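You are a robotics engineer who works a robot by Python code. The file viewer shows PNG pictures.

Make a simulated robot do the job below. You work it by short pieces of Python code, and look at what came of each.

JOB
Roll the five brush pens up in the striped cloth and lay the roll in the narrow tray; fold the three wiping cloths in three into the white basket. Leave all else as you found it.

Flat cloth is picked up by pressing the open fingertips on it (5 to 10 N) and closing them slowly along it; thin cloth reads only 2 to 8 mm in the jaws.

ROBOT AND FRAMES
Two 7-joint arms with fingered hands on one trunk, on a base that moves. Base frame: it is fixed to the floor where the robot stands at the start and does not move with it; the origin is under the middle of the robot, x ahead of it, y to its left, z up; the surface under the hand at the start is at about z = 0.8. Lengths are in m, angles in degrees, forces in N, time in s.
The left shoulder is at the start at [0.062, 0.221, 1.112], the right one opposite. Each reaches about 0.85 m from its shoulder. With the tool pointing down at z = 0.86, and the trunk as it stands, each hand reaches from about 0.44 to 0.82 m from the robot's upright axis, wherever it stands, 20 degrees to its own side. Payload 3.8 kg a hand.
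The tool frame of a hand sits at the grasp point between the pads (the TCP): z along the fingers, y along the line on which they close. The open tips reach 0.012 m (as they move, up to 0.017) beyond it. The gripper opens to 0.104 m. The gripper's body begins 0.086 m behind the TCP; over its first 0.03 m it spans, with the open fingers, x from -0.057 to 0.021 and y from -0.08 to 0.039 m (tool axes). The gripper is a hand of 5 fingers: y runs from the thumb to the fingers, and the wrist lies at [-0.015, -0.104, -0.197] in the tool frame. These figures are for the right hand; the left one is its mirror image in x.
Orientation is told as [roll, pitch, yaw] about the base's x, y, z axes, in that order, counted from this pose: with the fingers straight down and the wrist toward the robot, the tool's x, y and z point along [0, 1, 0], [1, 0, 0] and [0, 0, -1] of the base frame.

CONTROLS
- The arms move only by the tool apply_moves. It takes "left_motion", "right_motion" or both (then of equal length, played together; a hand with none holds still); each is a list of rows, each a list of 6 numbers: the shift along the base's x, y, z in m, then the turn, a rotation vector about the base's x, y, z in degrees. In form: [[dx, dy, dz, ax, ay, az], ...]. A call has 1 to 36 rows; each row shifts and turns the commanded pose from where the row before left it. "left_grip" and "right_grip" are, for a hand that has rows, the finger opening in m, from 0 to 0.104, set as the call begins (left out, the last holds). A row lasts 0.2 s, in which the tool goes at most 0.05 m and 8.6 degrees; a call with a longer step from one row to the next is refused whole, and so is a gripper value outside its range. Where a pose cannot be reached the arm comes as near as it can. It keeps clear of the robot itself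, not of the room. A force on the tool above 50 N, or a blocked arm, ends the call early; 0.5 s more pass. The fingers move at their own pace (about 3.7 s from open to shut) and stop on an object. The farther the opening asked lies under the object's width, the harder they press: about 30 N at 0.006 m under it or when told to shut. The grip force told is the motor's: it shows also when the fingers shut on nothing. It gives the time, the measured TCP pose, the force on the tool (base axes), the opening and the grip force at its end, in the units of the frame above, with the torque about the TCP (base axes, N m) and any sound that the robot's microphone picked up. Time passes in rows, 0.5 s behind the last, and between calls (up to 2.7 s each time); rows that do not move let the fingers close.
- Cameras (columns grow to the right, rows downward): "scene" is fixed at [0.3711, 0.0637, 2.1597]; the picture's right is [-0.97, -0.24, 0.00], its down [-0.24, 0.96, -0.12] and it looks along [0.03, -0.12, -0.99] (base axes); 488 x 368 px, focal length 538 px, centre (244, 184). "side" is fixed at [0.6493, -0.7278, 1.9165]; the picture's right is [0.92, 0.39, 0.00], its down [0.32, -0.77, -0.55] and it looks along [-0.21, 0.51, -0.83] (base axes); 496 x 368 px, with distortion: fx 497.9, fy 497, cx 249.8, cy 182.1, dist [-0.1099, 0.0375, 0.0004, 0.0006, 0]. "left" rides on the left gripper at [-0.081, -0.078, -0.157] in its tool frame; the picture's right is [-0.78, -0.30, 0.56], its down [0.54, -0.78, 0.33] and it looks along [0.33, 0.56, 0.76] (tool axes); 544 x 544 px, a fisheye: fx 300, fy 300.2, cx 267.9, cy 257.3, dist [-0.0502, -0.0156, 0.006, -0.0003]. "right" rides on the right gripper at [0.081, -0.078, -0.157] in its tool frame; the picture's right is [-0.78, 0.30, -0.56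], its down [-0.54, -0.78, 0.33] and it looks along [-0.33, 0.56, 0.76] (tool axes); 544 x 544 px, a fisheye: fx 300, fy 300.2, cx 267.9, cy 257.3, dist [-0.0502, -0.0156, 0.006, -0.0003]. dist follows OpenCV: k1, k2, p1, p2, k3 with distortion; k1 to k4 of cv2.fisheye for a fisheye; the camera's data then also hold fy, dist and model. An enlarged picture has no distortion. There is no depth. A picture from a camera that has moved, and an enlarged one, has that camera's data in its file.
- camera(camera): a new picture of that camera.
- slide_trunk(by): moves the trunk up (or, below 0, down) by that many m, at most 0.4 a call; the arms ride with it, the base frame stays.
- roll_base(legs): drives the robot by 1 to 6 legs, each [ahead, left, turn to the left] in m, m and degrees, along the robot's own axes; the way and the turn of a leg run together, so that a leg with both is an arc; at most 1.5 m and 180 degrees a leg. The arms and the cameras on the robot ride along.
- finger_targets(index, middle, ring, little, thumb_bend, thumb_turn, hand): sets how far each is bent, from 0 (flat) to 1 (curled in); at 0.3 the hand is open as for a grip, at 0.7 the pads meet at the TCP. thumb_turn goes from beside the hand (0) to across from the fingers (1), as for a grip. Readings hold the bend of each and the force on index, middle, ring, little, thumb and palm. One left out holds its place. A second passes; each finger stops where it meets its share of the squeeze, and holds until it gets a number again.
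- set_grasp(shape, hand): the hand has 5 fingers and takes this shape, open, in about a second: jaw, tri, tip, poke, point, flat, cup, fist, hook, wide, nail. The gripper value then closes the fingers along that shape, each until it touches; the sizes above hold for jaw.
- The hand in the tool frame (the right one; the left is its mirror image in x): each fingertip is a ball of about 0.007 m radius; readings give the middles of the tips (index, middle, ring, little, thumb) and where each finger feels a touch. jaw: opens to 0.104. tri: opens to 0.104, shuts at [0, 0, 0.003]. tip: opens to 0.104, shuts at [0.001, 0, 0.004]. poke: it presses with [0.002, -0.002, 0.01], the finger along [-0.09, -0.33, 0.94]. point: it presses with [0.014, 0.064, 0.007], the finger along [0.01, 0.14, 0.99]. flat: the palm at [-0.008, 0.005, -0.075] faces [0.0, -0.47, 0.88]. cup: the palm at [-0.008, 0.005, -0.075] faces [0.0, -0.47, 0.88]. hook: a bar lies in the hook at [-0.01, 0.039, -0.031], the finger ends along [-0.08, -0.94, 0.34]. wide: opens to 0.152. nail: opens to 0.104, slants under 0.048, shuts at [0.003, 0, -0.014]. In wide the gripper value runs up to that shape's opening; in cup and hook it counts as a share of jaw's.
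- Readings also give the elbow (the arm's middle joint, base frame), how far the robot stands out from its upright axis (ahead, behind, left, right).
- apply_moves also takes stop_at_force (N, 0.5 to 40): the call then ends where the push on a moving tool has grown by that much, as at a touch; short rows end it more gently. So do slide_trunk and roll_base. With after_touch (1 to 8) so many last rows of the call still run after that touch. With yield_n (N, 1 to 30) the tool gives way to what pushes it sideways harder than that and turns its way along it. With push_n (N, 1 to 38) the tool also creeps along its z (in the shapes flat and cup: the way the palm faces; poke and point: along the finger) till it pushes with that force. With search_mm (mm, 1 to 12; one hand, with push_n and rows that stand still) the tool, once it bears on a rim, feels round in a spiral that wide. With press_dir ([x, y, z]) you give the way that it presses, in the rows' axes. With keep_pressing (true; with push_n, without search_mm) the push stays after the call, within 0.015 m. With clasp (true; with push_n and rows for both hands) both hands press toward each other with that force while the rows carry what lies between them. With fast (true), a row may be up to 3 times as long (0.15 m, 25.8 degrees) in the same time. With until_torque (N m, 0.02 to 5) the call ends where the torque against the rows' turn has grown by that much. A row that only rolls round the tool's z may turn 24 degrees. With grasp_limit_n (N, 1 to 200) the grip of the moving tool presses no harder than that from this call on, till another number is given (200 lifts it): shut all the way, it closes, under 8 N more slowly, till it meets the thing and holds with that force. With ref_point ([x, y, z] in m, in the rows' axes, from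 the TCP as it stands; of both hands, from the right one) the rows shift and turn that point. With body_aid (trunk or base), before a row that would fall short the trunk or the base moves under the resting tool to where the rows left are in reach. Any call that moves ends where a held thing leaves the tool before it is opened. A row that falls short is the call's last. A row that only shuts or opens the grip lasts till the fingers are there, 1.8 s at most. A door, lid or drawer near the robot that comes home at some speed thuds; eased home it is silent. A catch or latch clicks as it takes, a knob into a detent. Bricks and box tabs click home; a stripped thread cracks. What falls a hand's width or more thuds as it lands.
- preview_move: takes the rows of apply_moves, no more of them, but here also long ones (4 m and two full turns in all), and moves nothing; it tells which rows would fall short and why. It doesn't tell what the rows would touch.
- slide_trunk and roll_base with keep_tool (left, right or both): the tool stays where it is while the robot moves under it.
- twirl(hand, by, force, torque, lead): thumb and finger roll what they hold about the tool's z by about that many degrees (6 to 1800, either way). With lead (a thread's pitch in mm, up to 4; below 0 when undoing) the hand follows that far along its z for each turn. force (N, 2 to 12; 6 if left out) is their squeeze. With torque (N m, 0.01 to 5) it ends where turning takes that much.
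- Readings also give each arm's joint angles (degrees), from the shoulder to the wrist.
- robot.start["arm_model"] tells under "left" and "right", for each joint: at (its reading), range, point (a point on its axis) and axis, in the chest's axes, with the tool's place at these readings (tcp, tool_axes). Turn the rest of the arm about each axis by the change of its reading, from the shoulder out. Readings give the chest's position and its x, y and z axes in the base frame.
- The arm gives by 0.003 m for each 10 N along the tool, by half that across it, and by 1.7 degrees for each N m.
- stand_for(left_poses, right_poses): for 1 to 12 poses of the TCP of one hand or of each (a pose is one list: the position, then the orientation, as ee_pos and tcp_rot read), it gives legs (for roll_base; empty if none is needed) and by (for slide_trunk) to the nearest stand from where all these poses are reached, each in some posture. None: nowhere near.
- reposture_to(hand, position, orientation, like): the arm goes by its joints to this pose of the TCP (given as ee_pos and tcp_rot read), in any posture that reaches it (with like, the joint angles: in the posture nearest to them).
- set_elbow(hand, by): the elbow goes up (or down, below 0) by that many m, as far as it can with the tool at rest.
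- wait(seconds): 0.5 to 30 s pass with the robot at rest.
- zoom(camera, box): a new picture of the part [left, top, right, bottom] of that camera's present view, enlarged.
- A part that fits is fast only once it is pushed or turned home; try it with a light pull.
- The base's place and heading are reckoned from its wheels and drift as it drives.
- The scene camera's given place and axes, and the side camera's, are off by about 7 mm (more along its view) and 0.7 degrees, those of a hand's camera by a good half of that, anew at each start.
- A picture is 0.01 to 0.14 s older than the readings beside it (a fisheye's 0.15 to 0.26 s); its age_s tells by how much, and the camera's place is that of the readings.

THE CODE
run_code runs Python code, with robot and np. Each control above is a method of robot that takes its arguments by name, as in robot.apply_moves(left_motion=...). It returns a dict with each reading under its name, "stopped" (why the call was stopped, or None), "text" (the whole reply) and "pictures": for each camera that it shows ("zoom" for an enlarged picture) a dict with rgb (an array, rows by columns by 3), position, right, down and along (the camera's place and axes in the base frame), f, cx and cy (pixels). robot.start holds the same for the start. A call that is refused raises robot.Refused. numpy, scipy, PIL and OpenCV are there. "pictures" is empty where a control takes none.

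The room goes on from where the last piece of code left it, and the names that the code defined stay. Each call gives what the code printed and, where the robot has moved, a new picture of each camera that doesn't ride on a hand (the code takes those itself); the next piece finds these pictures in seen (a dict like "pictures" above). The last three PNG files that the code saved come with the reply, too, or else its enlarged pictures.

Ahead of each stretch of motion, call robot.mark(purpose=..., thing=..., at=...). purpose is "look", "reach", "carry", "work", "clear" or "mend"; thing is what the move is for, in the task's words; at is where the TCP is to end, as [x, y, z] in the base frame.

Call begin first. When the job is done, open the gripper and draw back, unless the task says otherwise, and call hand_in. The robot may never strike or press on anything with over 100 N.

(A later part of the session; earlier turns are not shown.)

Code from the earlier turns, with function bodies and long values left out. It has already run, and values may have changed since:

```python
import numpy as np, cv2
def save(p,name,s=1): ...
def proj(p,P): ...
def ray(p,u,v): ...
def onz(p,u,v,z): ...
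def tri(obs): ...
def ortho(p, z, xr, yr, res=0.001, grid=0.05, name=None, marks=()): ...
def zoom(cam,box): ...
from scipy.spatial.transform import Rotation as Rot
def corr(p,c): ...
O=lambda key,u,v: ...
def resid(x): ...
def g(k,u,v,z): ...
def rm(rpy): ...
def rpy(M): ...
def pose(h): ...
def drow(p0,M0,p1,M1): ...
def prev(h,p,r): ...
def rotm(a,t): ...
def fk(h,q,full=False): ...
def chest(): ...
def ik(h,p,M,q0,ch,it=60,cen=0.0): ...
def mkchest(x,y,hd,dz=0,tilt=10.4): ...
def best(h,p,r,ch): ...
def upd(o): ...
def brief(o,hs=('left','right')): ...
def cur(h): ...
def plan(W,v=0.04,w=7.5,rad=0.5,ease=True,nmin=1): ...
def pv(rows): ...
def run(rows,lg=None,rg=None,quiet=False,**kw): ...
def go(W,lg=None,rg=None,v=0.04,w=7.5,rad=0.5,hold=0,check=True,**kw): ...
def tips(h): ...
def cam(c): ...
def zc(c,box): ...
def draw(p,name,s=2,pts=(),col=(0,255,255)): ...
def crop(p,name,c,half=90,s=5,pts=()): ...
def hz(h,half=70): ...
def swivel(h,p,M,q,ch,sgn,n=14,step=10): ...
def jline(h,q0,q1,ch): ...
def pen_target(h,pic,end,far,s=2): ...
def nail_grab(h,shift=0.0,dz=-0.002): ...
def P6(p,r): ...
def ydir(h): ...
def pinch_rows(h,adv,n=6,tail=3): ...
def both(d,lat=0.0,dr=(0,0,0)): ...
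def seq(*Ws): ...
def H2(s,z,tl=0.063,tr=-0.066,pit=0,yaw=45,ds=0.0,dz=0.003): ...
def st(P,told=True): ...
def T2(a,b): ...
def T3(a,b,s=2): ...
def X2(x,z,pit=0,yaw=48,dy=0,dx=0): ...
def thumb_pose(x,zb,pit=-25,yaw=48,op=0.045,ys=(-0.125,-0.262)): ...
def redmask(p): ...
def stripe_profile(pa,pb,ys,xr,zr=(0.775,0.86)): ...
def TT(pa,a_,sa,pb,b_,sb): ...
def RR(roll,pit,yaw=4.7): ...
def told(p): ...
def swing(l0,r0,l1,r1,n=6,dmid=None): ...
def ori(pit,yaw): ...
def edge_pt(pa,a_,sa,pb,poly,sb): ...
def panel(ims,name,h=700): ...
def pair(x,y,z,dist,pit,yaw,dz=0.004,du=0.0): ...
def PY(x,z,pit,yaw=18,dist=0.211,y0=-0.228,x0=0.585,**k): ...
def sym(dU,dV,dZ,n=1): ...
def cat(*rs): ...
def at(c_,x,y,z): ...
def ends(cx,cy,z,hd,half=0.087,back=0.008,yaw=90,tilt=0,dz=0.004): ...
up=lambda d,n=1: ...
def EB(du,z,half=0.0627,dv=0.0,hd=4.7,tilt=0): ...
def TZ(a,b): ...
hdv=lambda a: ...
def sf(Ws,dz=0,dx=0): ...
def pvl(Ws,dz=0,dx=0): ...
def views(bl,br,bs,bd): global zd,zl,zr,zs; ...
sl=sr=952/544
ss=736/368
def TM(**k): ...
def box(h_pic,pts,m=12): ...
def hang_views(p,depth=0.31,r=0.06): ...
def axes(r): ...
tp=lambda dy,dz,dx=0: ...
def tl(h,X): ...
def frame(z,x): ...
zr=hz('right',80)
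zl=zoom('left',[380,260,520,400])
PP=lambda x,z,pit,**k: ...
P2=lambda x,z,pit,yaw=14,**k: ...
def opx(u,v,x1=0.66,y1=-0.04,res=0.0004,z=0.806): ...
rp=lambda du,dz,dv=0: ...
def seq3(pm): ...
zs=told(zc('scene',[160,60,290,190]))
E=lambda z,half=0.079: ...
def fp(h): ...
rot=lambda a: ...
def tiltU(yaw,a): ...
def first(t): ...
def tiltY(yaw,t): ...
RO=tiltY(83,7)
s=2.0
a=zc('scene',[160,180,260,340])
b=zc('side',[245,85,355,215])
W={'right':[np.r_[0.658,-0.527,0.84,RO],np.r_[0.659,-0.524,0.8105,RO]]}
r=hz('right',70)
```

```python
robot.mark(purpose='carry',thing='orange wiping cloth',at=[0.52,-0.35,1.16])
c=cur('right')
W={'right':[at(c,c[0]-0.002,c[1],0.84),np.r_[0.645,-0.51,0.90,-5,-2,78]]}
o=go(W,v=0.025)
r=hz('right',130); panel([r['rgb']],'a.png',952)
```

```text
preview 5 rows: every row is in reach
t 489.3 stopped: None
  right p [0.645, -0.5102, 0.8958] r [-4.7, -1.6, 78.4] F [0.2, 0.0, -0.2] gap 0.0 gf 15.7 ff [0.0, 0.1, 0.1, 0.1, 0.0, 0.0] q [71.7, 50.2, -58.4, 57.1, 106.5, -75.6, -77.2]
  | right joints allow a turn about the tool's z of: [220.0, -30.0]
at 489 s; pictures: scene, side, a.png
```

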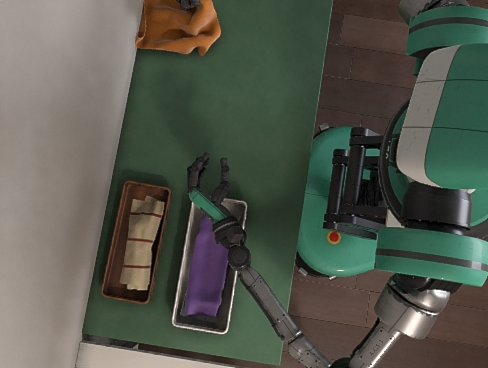

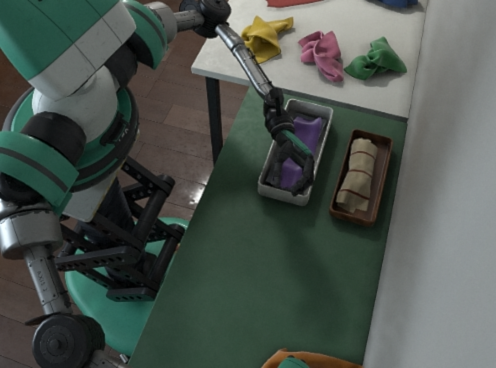

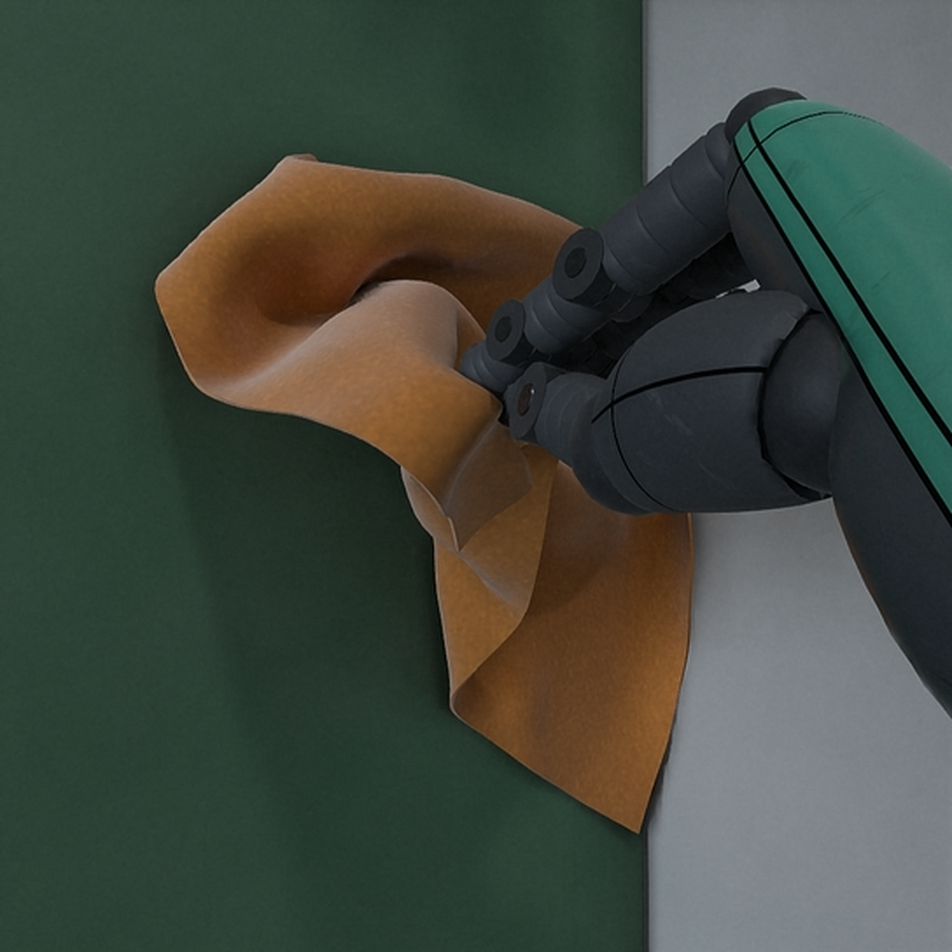

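```python
W={'right':[np.r_[0.615,-0.47,1.10,0,-5,58],np.r_[0.53,-0.35,1.165,8,-8,28]]}
o=go(W,v=0.04,hold=2)
hang_views(cur('right')[:3])
```

```text
preview 13 rows: every row is in reach
t 492.4 stopped: None
  right p [0.5299, -0.3492, 1.1656] r [7.9, -8.2, 27.8] F [-0.1, 0.1, 0.0] gap 0.0 gf 3.2 ff [0.0, 0.0, 0.1, 0.0, 0.0, 0.1] q [94.4, 62.7, -56.6, 113.1, 86.6, -75.8, 30.2]
  | right joints allow a turn about the tool's z of: [170.0, -130.0]
at 492 s; pictures: scene, side, a.png, b.png
```

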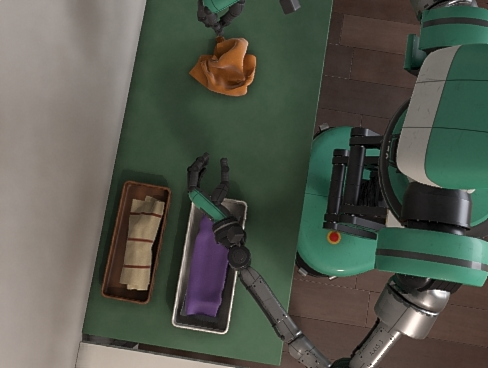

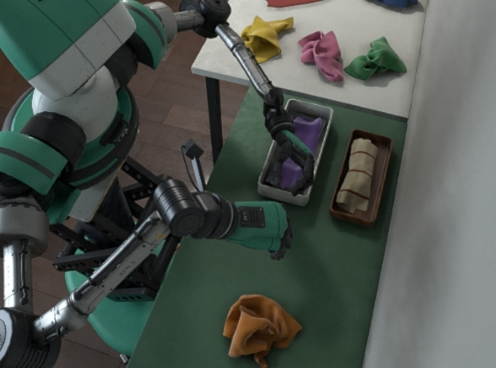

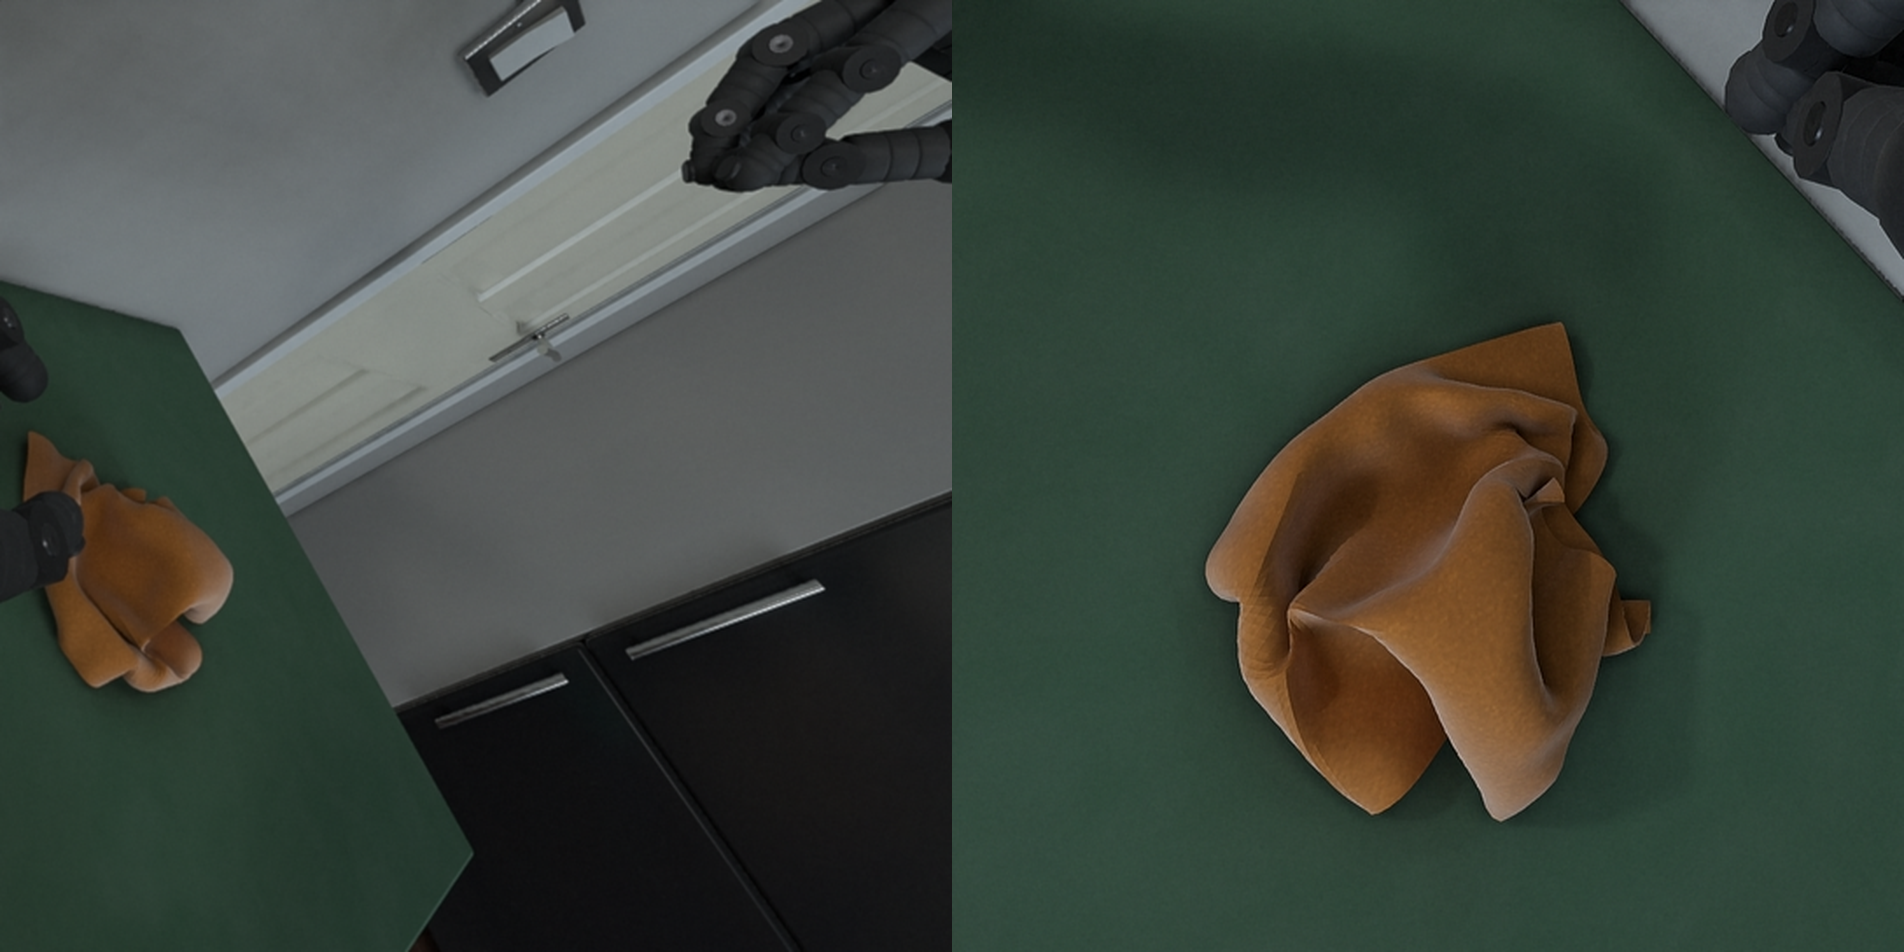

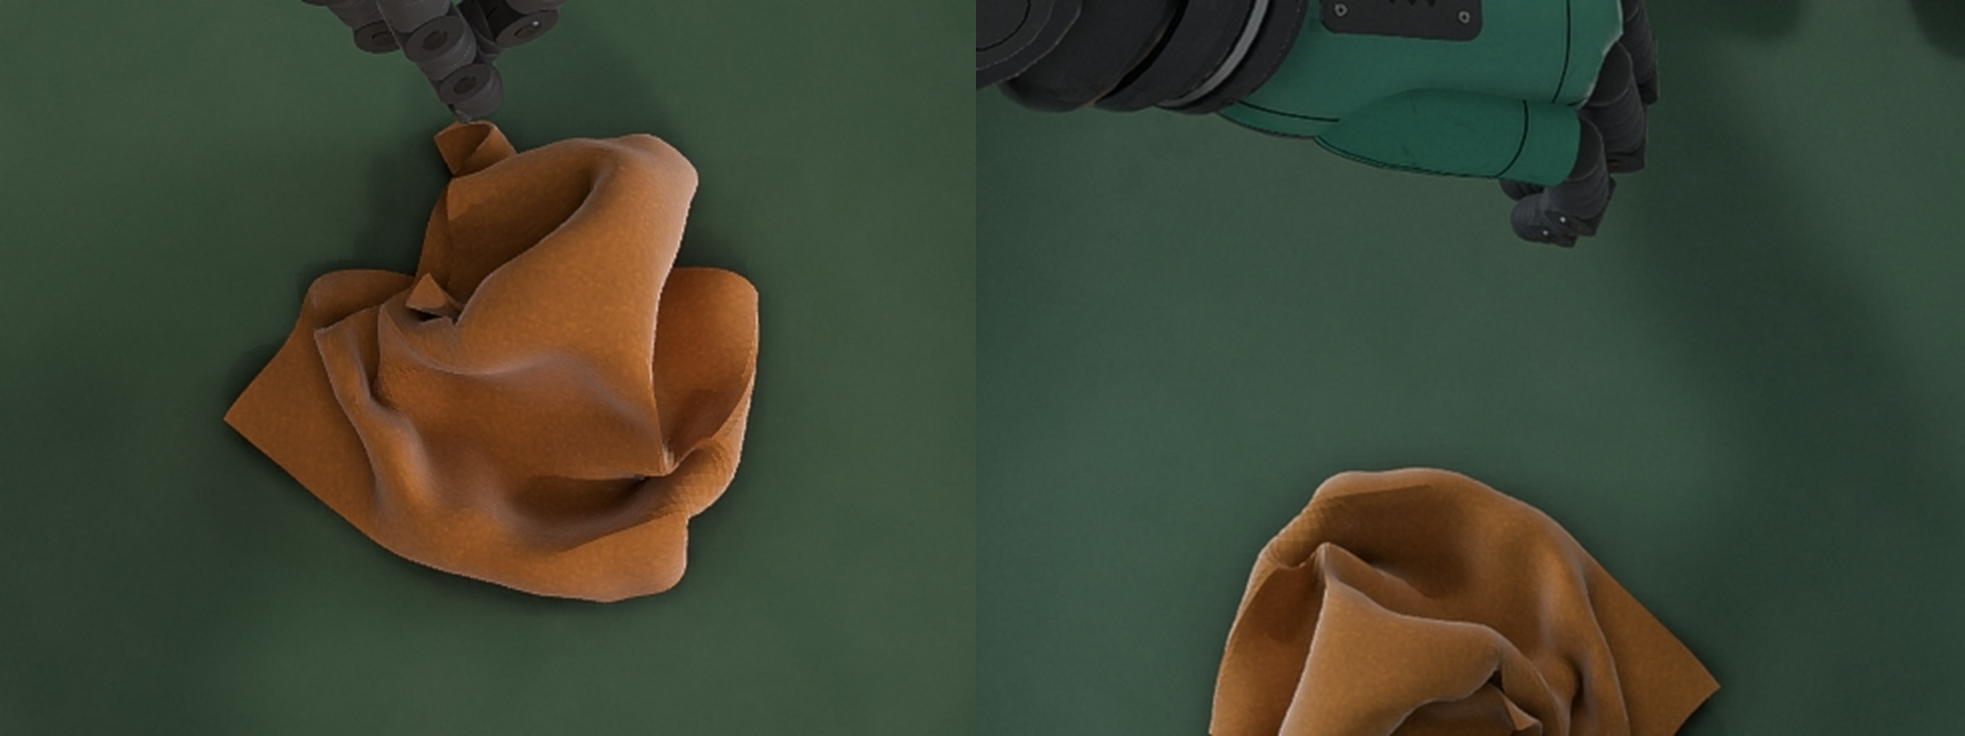

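```python
C0=np.array([0.545,-0.34,0.81])
pts=[C0+[a,b,c_] for a in (-0.09,0.1) for b in (-0.09,0.08) for c_ in (-0.01,0.03)]
views(box(cam('left'),pts,2),box(cam('right'),pts,2),box(cam('scene'),pts,2),box(cam('side'),pts,2))
im=ortho(zs,0.805,(0.44,0.66),(-0.45,-0.24),res=0.00025,grid=0.02,name='c.png')
```

```text
at 492 s; pictures: a.png, b.png, c.png
```

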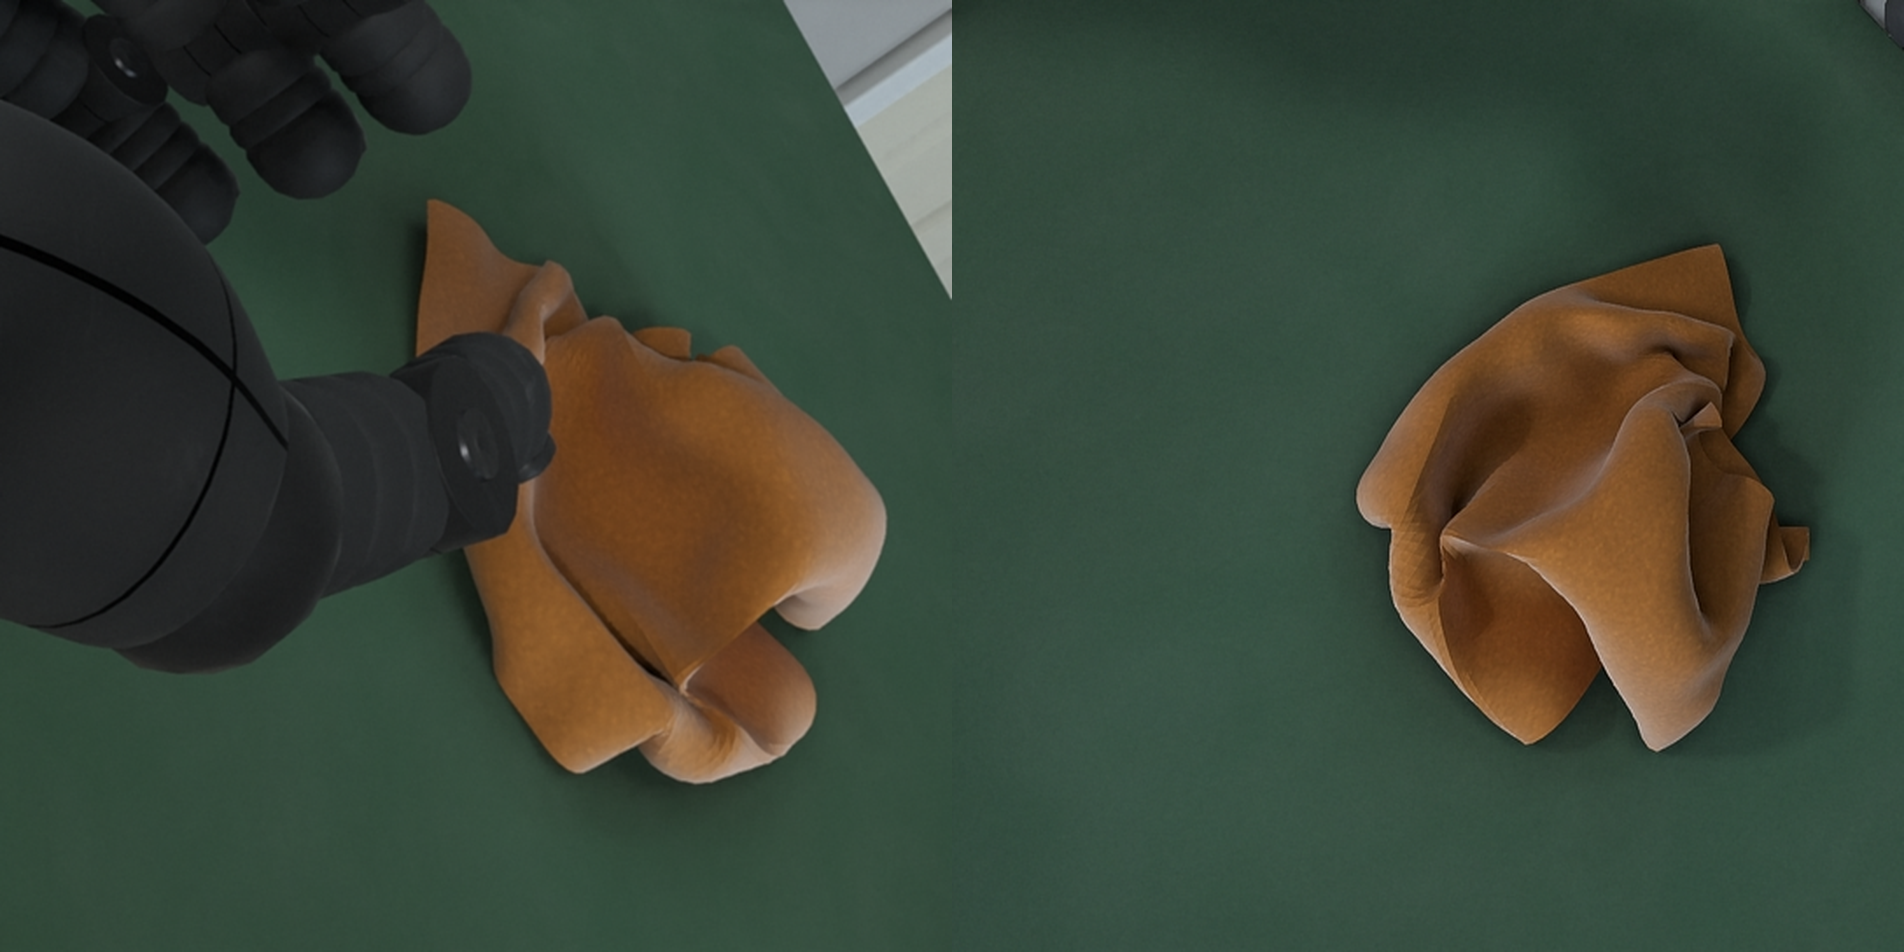

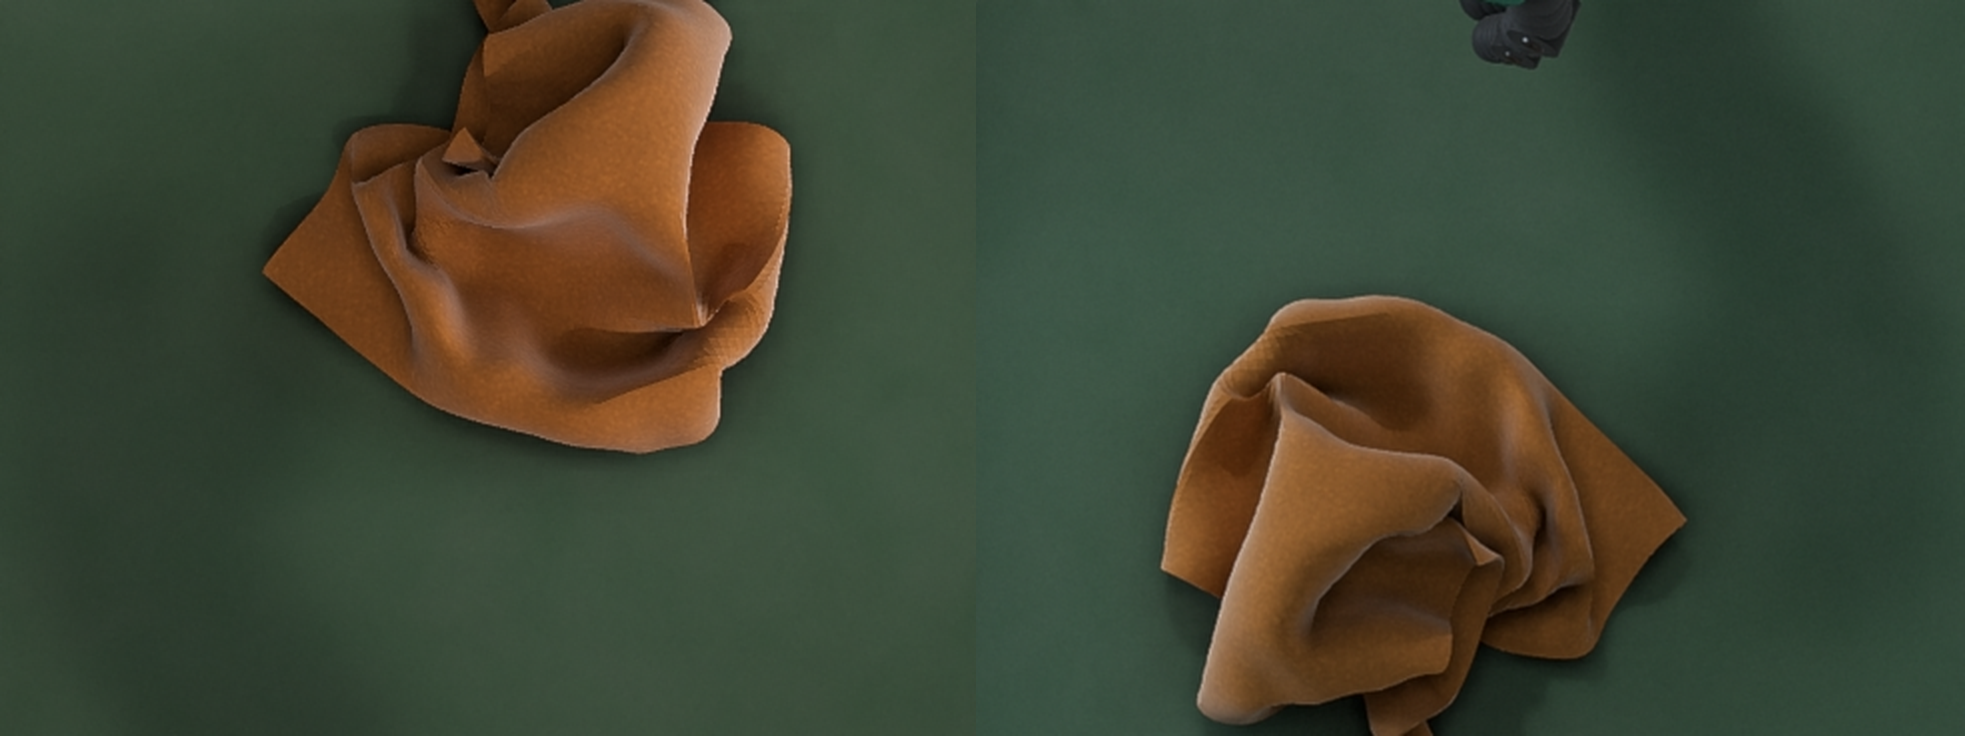

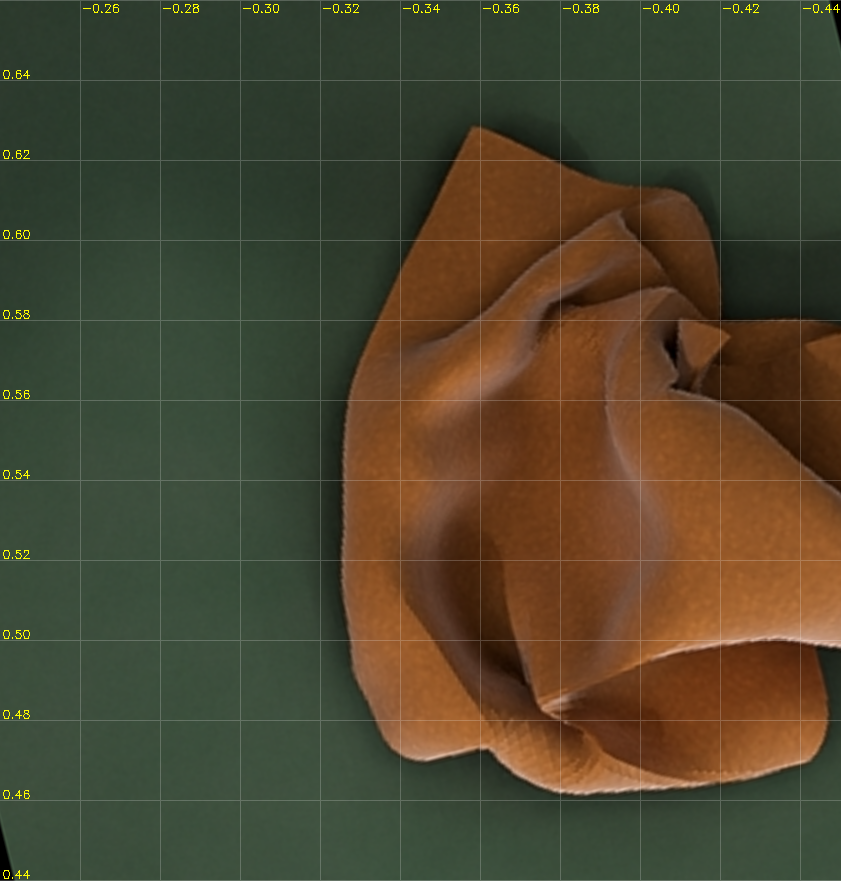

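```python
print('A',TM(l=(430,200),r=(1718-952,245),s=(263,271),d=(1686-976,519)))
print('B',TM(r=(1712-952,403),s=(444,160),d=(1480-976,562)), TM(l=(690,332),r=(1720-952,427),s=(463,128)))
C0=np.array([0.575,-0.42,0.82])
pts=[C0+[a,b,c_] for a in (-0.04,0.055) for b in (-0.07,0.065) for c_ in (-0.01,0.02)]
views(box(cam('left'),pts,2),box(cam('right'),pts,2),box(cam('scene'),pts,2),box(cam('side'),pts,2))
```

```text
A (array([ 0.6256, -0.3588,  0.8141]), array([0.0054, 0.0034, 0.0033, 0.0024]))
B (array([ 0.5749, -0.4024,  0.8331]), array([0.006 , 0.0025, 0.0073])) (array([ 0.5682, -0.4065,  0.8512]), array([0.0043, 0.0033, 0.0015]))
at 492 s; pictures: a.png, b.png
```

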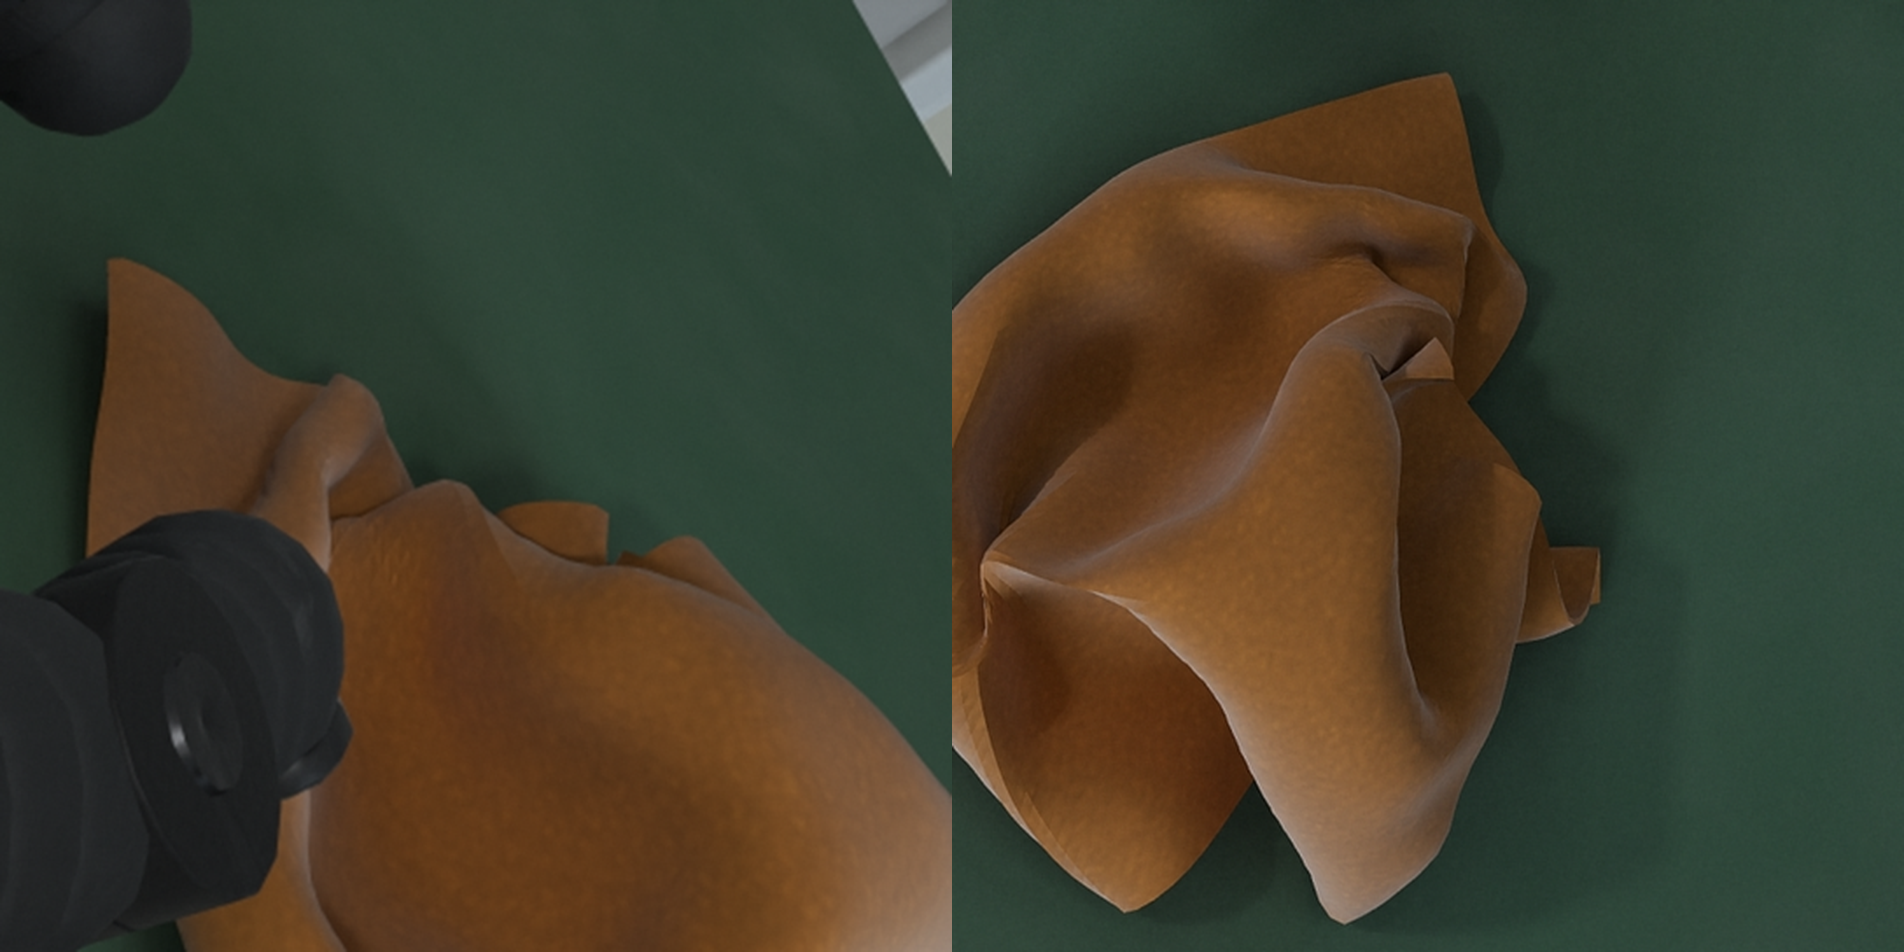

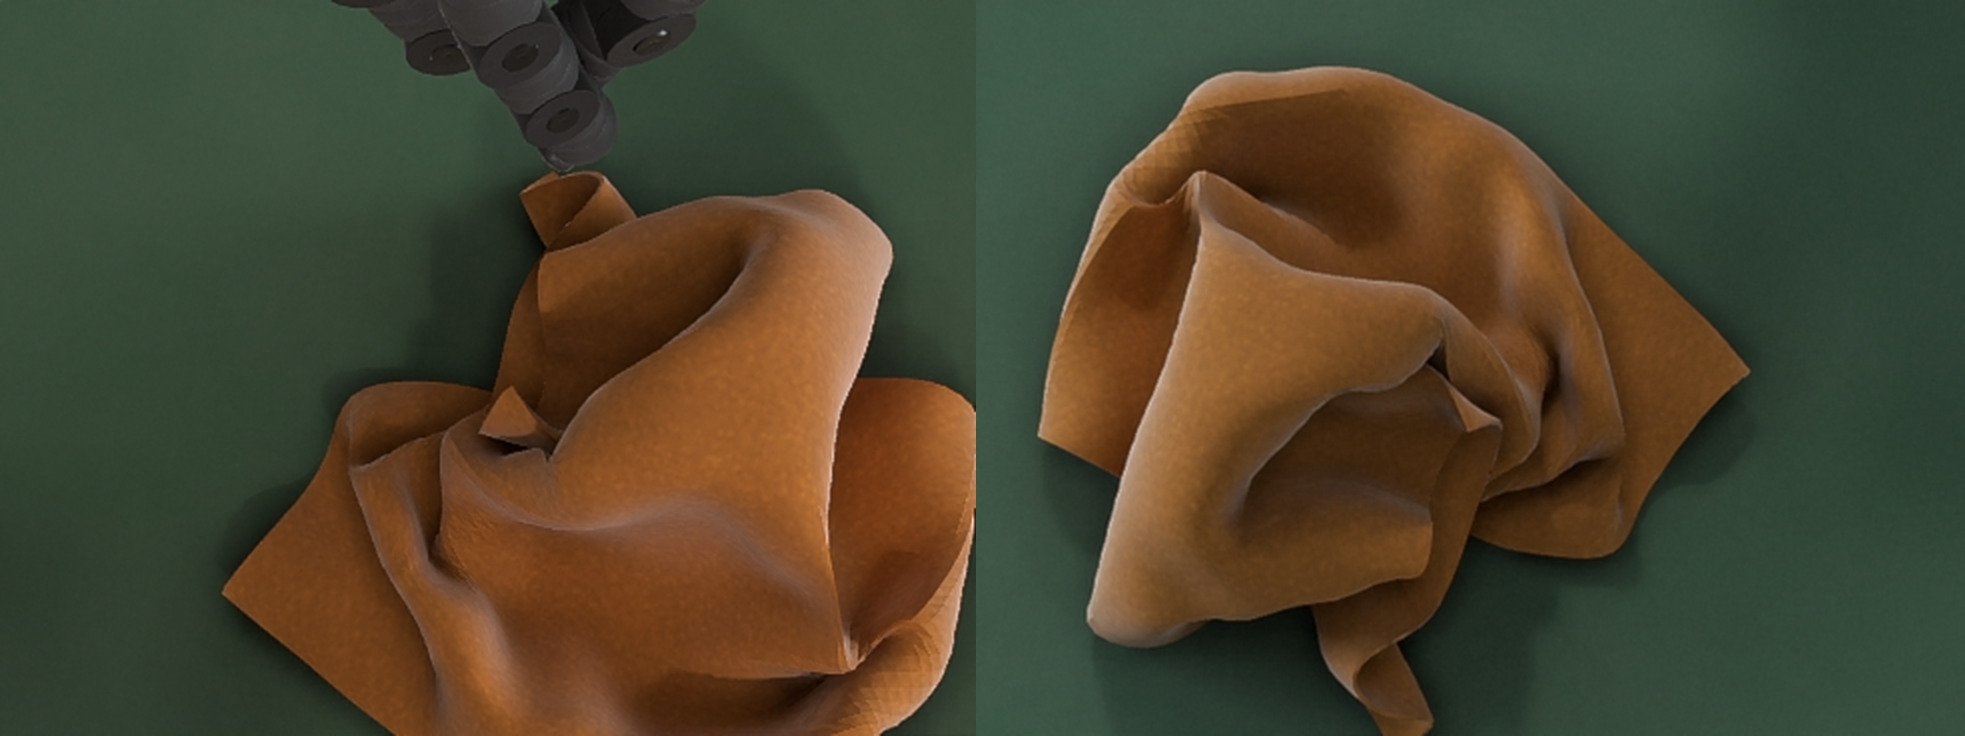

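```python
print('tip',TM(l=(108,260),r=(1448-952,73),s=(222,593),d=(1749-976,372)), TM(l=(108,260),s=(222,593)),TM(r=(1448-952,73),s=(222,593)),TM(l=(108,260),r=(1448-952,73)),TM(s=(222,593),d=(1749-976,372)))
polyL=[(222,593),(310,667),(395,736),(470,800)]
for p in [(108,300),(106,350),(98,410),(92,470),(88,540)]:
    X,e,q=edge_pt(zl,p,sl,zs,polyL,ss); print('left edge',X.round(4),round(e,4),q.round())
polyR=[(222,593),(262,542),(305,492),(330,450),(345,405),(365,385)]
for p in [(1460,115),(1470,165),(1478,205),(1500,240),(1524,280)]:
    X,e,q=edge_pt(zr,(p[0]-952,p[1]),sr,zs,polyR,ss); print('right edge',X.round(4),round(e,4),q.round())
print('fold tip',TM(l=(338,375),r=(1470-952,228),s=(352,467),d=(1620-976,456)))
print('touch?',TM(r=(1524-952,280),s=(350,400),d=(1618-976,550)))
```

```text
tip (array([ 0.6261, -0.3589,  0.813 ]), array([0.0055, 0.0038, 0.0034, 0.0026])) (array([ 0.6226, -0.3561,  0.8163]), array([0.0037, 0.0037])) (array([ 0.6274, -0.3559,  0.8149]), array([0.0016, 0.0016])) (array([ 0.6234, -0.3577,  0.8173]), array([0.0041, 0.0041])) (array([ 0.6276, -0.3583,  0.8043]), array([0.0006, 0.0006]))
left edge [ 0.6051 -0.3418  0.8258] 0.0001 [292. 652.]
left edge [ 0.5964 -0.3373  0.826 ] 0.0001 [325. 679.]
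left edge [ 0.5879 -0.3339  0.8238] 0.0001 [357. 705.]
left edge [ 0.5787 -0.3295  0.823 ] 0.0 [392. 734.]
left edge [ 0.5681 -0.3241  0.8227] 0.0 [431. 767.]
right edge [ 0.6106 -0.3653  0.8485] 0.0 [286. 514.]
right edge [ 0.6091 -0.3762  0.8389] 0.0 [308. 486.]
right edge [ 0.6101 -0.3855  0.8258] 0.0 [320. 467.]
right edge [ 0.6081 -0.3949  0.8284] 0.0 [338. 427.]
right edge [ 0.6043 -0.4047  0.8332] 0.0007 [364. 386.]
fold tip (array([ 0.6038, -0.392 ,  0.8219]), array([0.005 , 0.0045, 0.0031, 0.0041]))
touch? (array([ 0.613 , -0.4104,  0.8047]), array([0.0035, 0.0018, 0.0023]))
at 492 s; pictures: none, as the robot has not moved
```

```python
def tp(yaw,pit,rol=0):
    a=np.radians(yaw); Vh=np.array([-np.sin(a),np.cos(a),0]); Uh=np.array([np.cos(a),np.sin(a),0])
    return rpy(Rot.from_rotvec(Vh*np.radians(pit)).as_matrix()@Rot.from_rotvec(Uh*np.radians(rol)).as_matrix()@rm([0,0,yaw]))
RA=tp(48,16)
zr_hi=zr; zl_hi=zl; zs_hi=zs
print(pvl([{'right':np.r_[0.618,-0.345,0.865,RA]},{'right':np.r_[0.613,-0.349,0.812,RA]},{'right':np.r_[0.602,-0.362,0.81,RA]}]))
robot.mark(purpose='mend',thing='orange wiping cloth',at=[0.613,-0.349,0.815])
o=go({'right':[np.r_[0.60,-0.345,0.98,tp(44,10)],np.r_[0.618,-0.345,0.865,RA]]},rg=0.032,v=0.042)
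r=hz('right',80); panel([r['rgb']],'a.png',952)
lz=zoom('left',box(cam('left'),[np.array([0.61,-0.36,0.81])+[a,b,c_] for a in (-0.045,0.045) for b in (-0.04,0.04) for c_ in (-0.01,0.06)],2)); panel([lz['rgb']],'b.png',952)
```

```text
every row is in reach
right fingertips at the last pose, as now bent (base frame): [[0.596, -0.358, 0.807], [0.613, -0.368, 0.804], [0.625, -0.378, 0.809], [0.639, -0.385, 0.82], [0.605, -0.363, 0.81]]
preview 9 rows: every row is in reach
t 494.8 stopped: None
  right p [0.6181, -0.3453, 0.8651] r [-0.2, 16.0, 48.0] F [0.1, -0.4, -0.1] gap 0.0335 gf 0.0 ff [0.0, 0.0, 0.1, 0.1, 0.0, 0.1] q [78.9, 39.0, -76.9, 76.1, 79.0, -67.5, -8.2]
  | right joints allow a turn about the tool's z of: [140.0, -50.0]
at 495 s; pictures: scene, side, a.png, b.png
```

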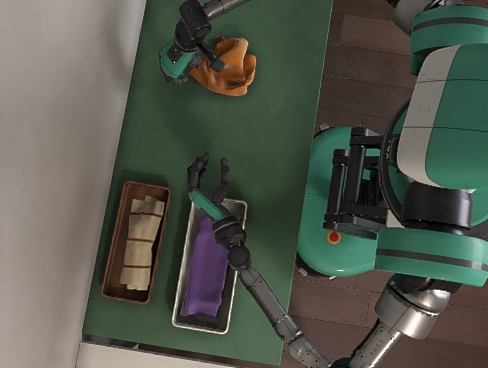

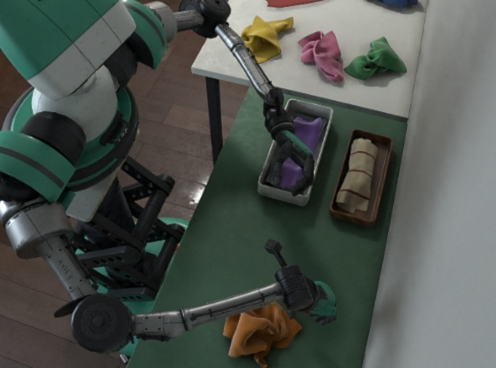

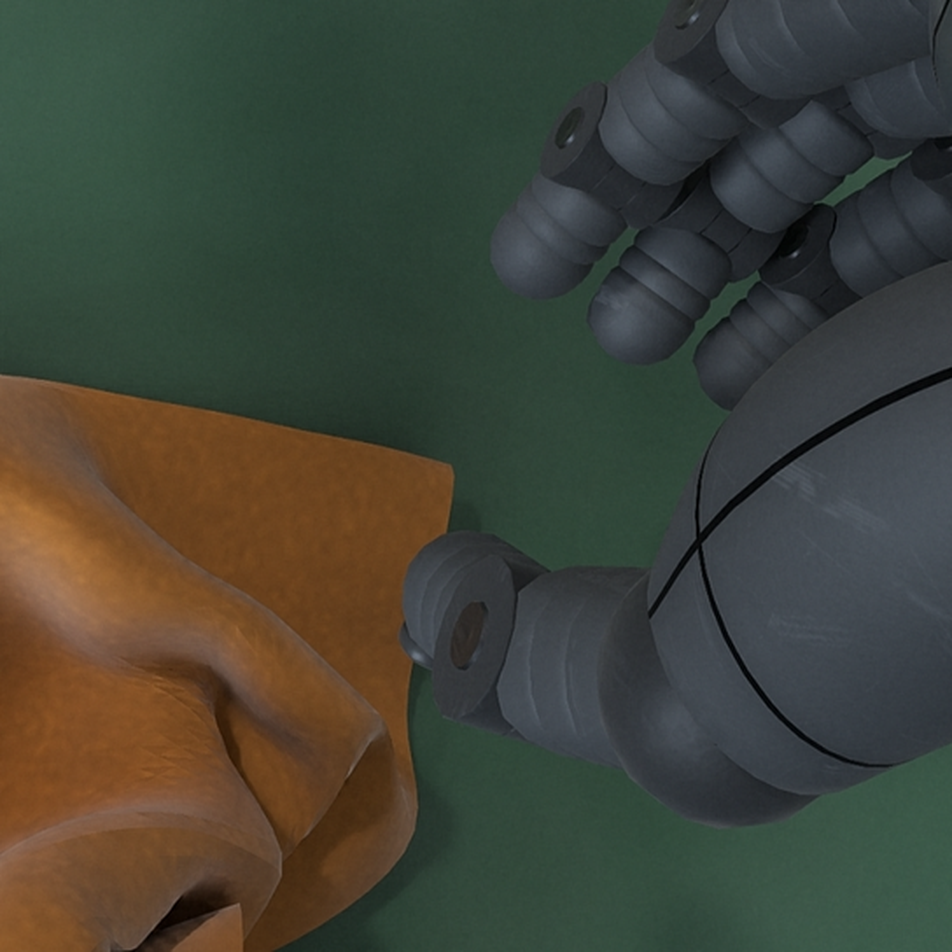

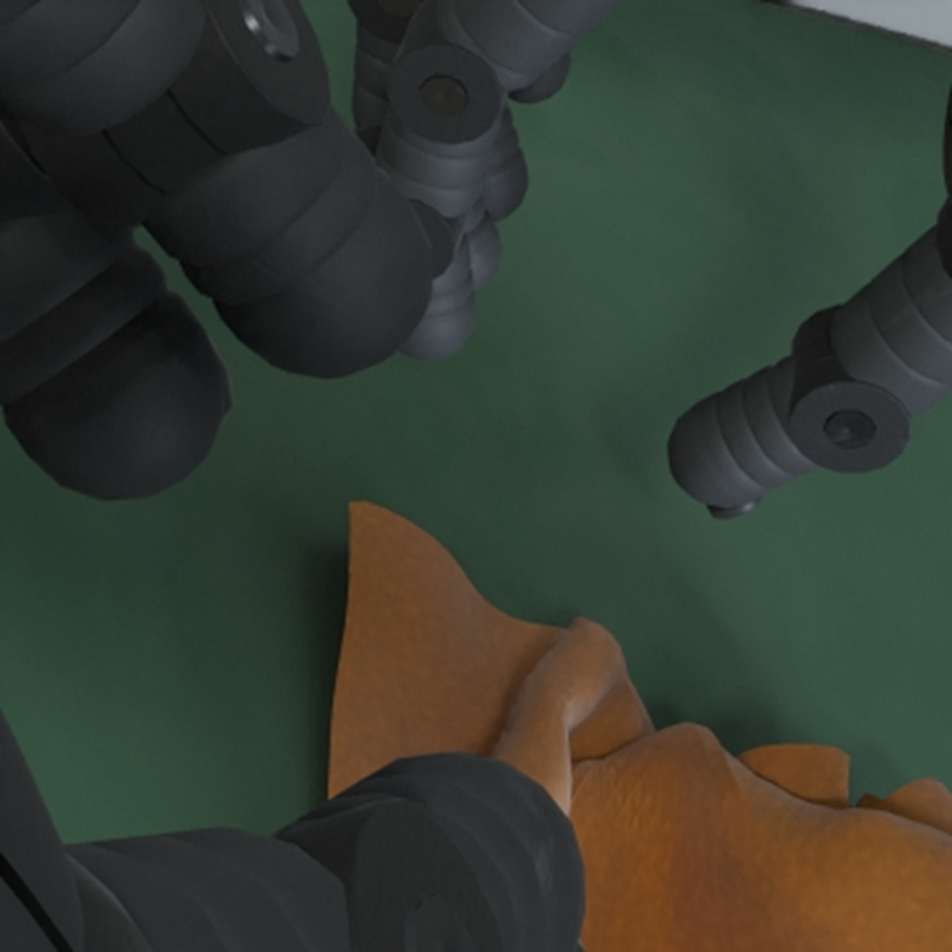

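```python
T=tips('right')
Xt,e=TT(r,(452,466),1.75,lz,(352,501),1.75); print('tip',Xt.round(4),e)
Xth,e=TT(r,(450,578),1.75,lz,(717,455),1.75); print('thumb',Xth.round(4),e,(T[4]-Xth).round(4))
Xi,e=TT(r,(540,250),1.75,lz,(433,320),1.75); print('index',Xi.round(4),e,(T[0]-Xi).round(4))
print('tip r+r',TT(r,(452,466),1.75,zr_hi,(1448-952,73),1.75))
print('tip r+s',TT(r,(452,466),1.75,zs_hi,(222,593),2))
print('foldtip',TT(r,(380,728),1.75,lz,(585,618),1.75))
for p in [(400,453),(340,438),(280,423),(200,408)]:
    print('left edge',edge_pt(r,p,1.75,lz,[(350,501),(349,580),(340,650),(332,720),(328,795)],1.75))
print(T.round(4))
```

```text
tip [ 0.6221 -0.3554  0.8194] 0.004
thumb [ 0.5941 -0.3554  0.8801] 0.004 [ 0.0084 -0.0078 -0.0108]
index [ 0.6193 -0.3246  0.8656] 0.0039 [ 0.0084 -0.0007 -0.0104]
tip r+r (array([ 0.6321, -0.3571,  0.8062]), 0.0004)
tip r+s (array([ 0.6256, -0.3539,  0.8199]), 0.0007)
foldtip (array([ 0.5994, -0.3844,  0.8312]), 0.0045)
left edge (array([ 0.6164, -0.3505,  0.8223]), np.float64(0.0011), array([350., 501.]))
left edge (array([ 0.6086, -0.3456,  0.8239]), np.float64(0.0), array([349.6207, 530.9655]))
left edge (array([ 0.6005, -0.3415,  0.8242]), np.float64(0.0), array([349.0345, 577.2759]))
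left edge (array([ 0.5905, -0.337 ,  0.8225]), np.float64(0.0001), array([340.931 , 642.7586]))
[[ 0.6278 -0.3253  0.8552]
 [ 0.6408 -0.3373  0.8566]
 [ 0.6535 -0.3479  0.8591]
 [ 0.6684 -0.3524  0.8692]
 [ 0.6024 -0.3632  0.8693]]
at 495 s; pictures: none, as the robot has not moved
```

```python
o=go({'right':[np.r_[0.6168,-0.349,0.8148,RA]]},v=0.02)
print(tips('right').round(4))
r=hz('right',60); panel([r['rgb']],'a.png',952)
lz=zoom('left',box(cam('left'),[np.array([0.61,-0.36,0.81])+[a,b,c_] for a in (-0.035,0.035) for b in (-0.035,0.035) for c_ in (-0.01,0.03)],2)); panel([lz['rgb']],'b.png',952)
```

```text
preview 4 rows: every row is in reach
t 495.8 stopped: None
  right p [0.6172, -0.3482, 0.8158] r [0.3, 15.7, 48.1] F [0.6, -0.2, 1.0] gap 0.0335 gf 0.0 ff [1.0, 0.0, 0.0, 0.1, 0.0, 0.1] q [74.2, 37.8, -77.2, 72.7, 77.6, -62.5, -10.5]
  | right joints allow a turn about the tool's z of: [130.0, -50.0]
[[ 0.6262 -0.3293  0.8081]
 [ 0.6398 -0.3402  0.8073]
 [ 0.6526 -0.3507  0.8096]
 [ 0.6676 -0.3554  0.8197]
 [ 0.6015 -0.3661  0.8199]]
at 496 s; pictures: scene, side, a.png, b.png
```

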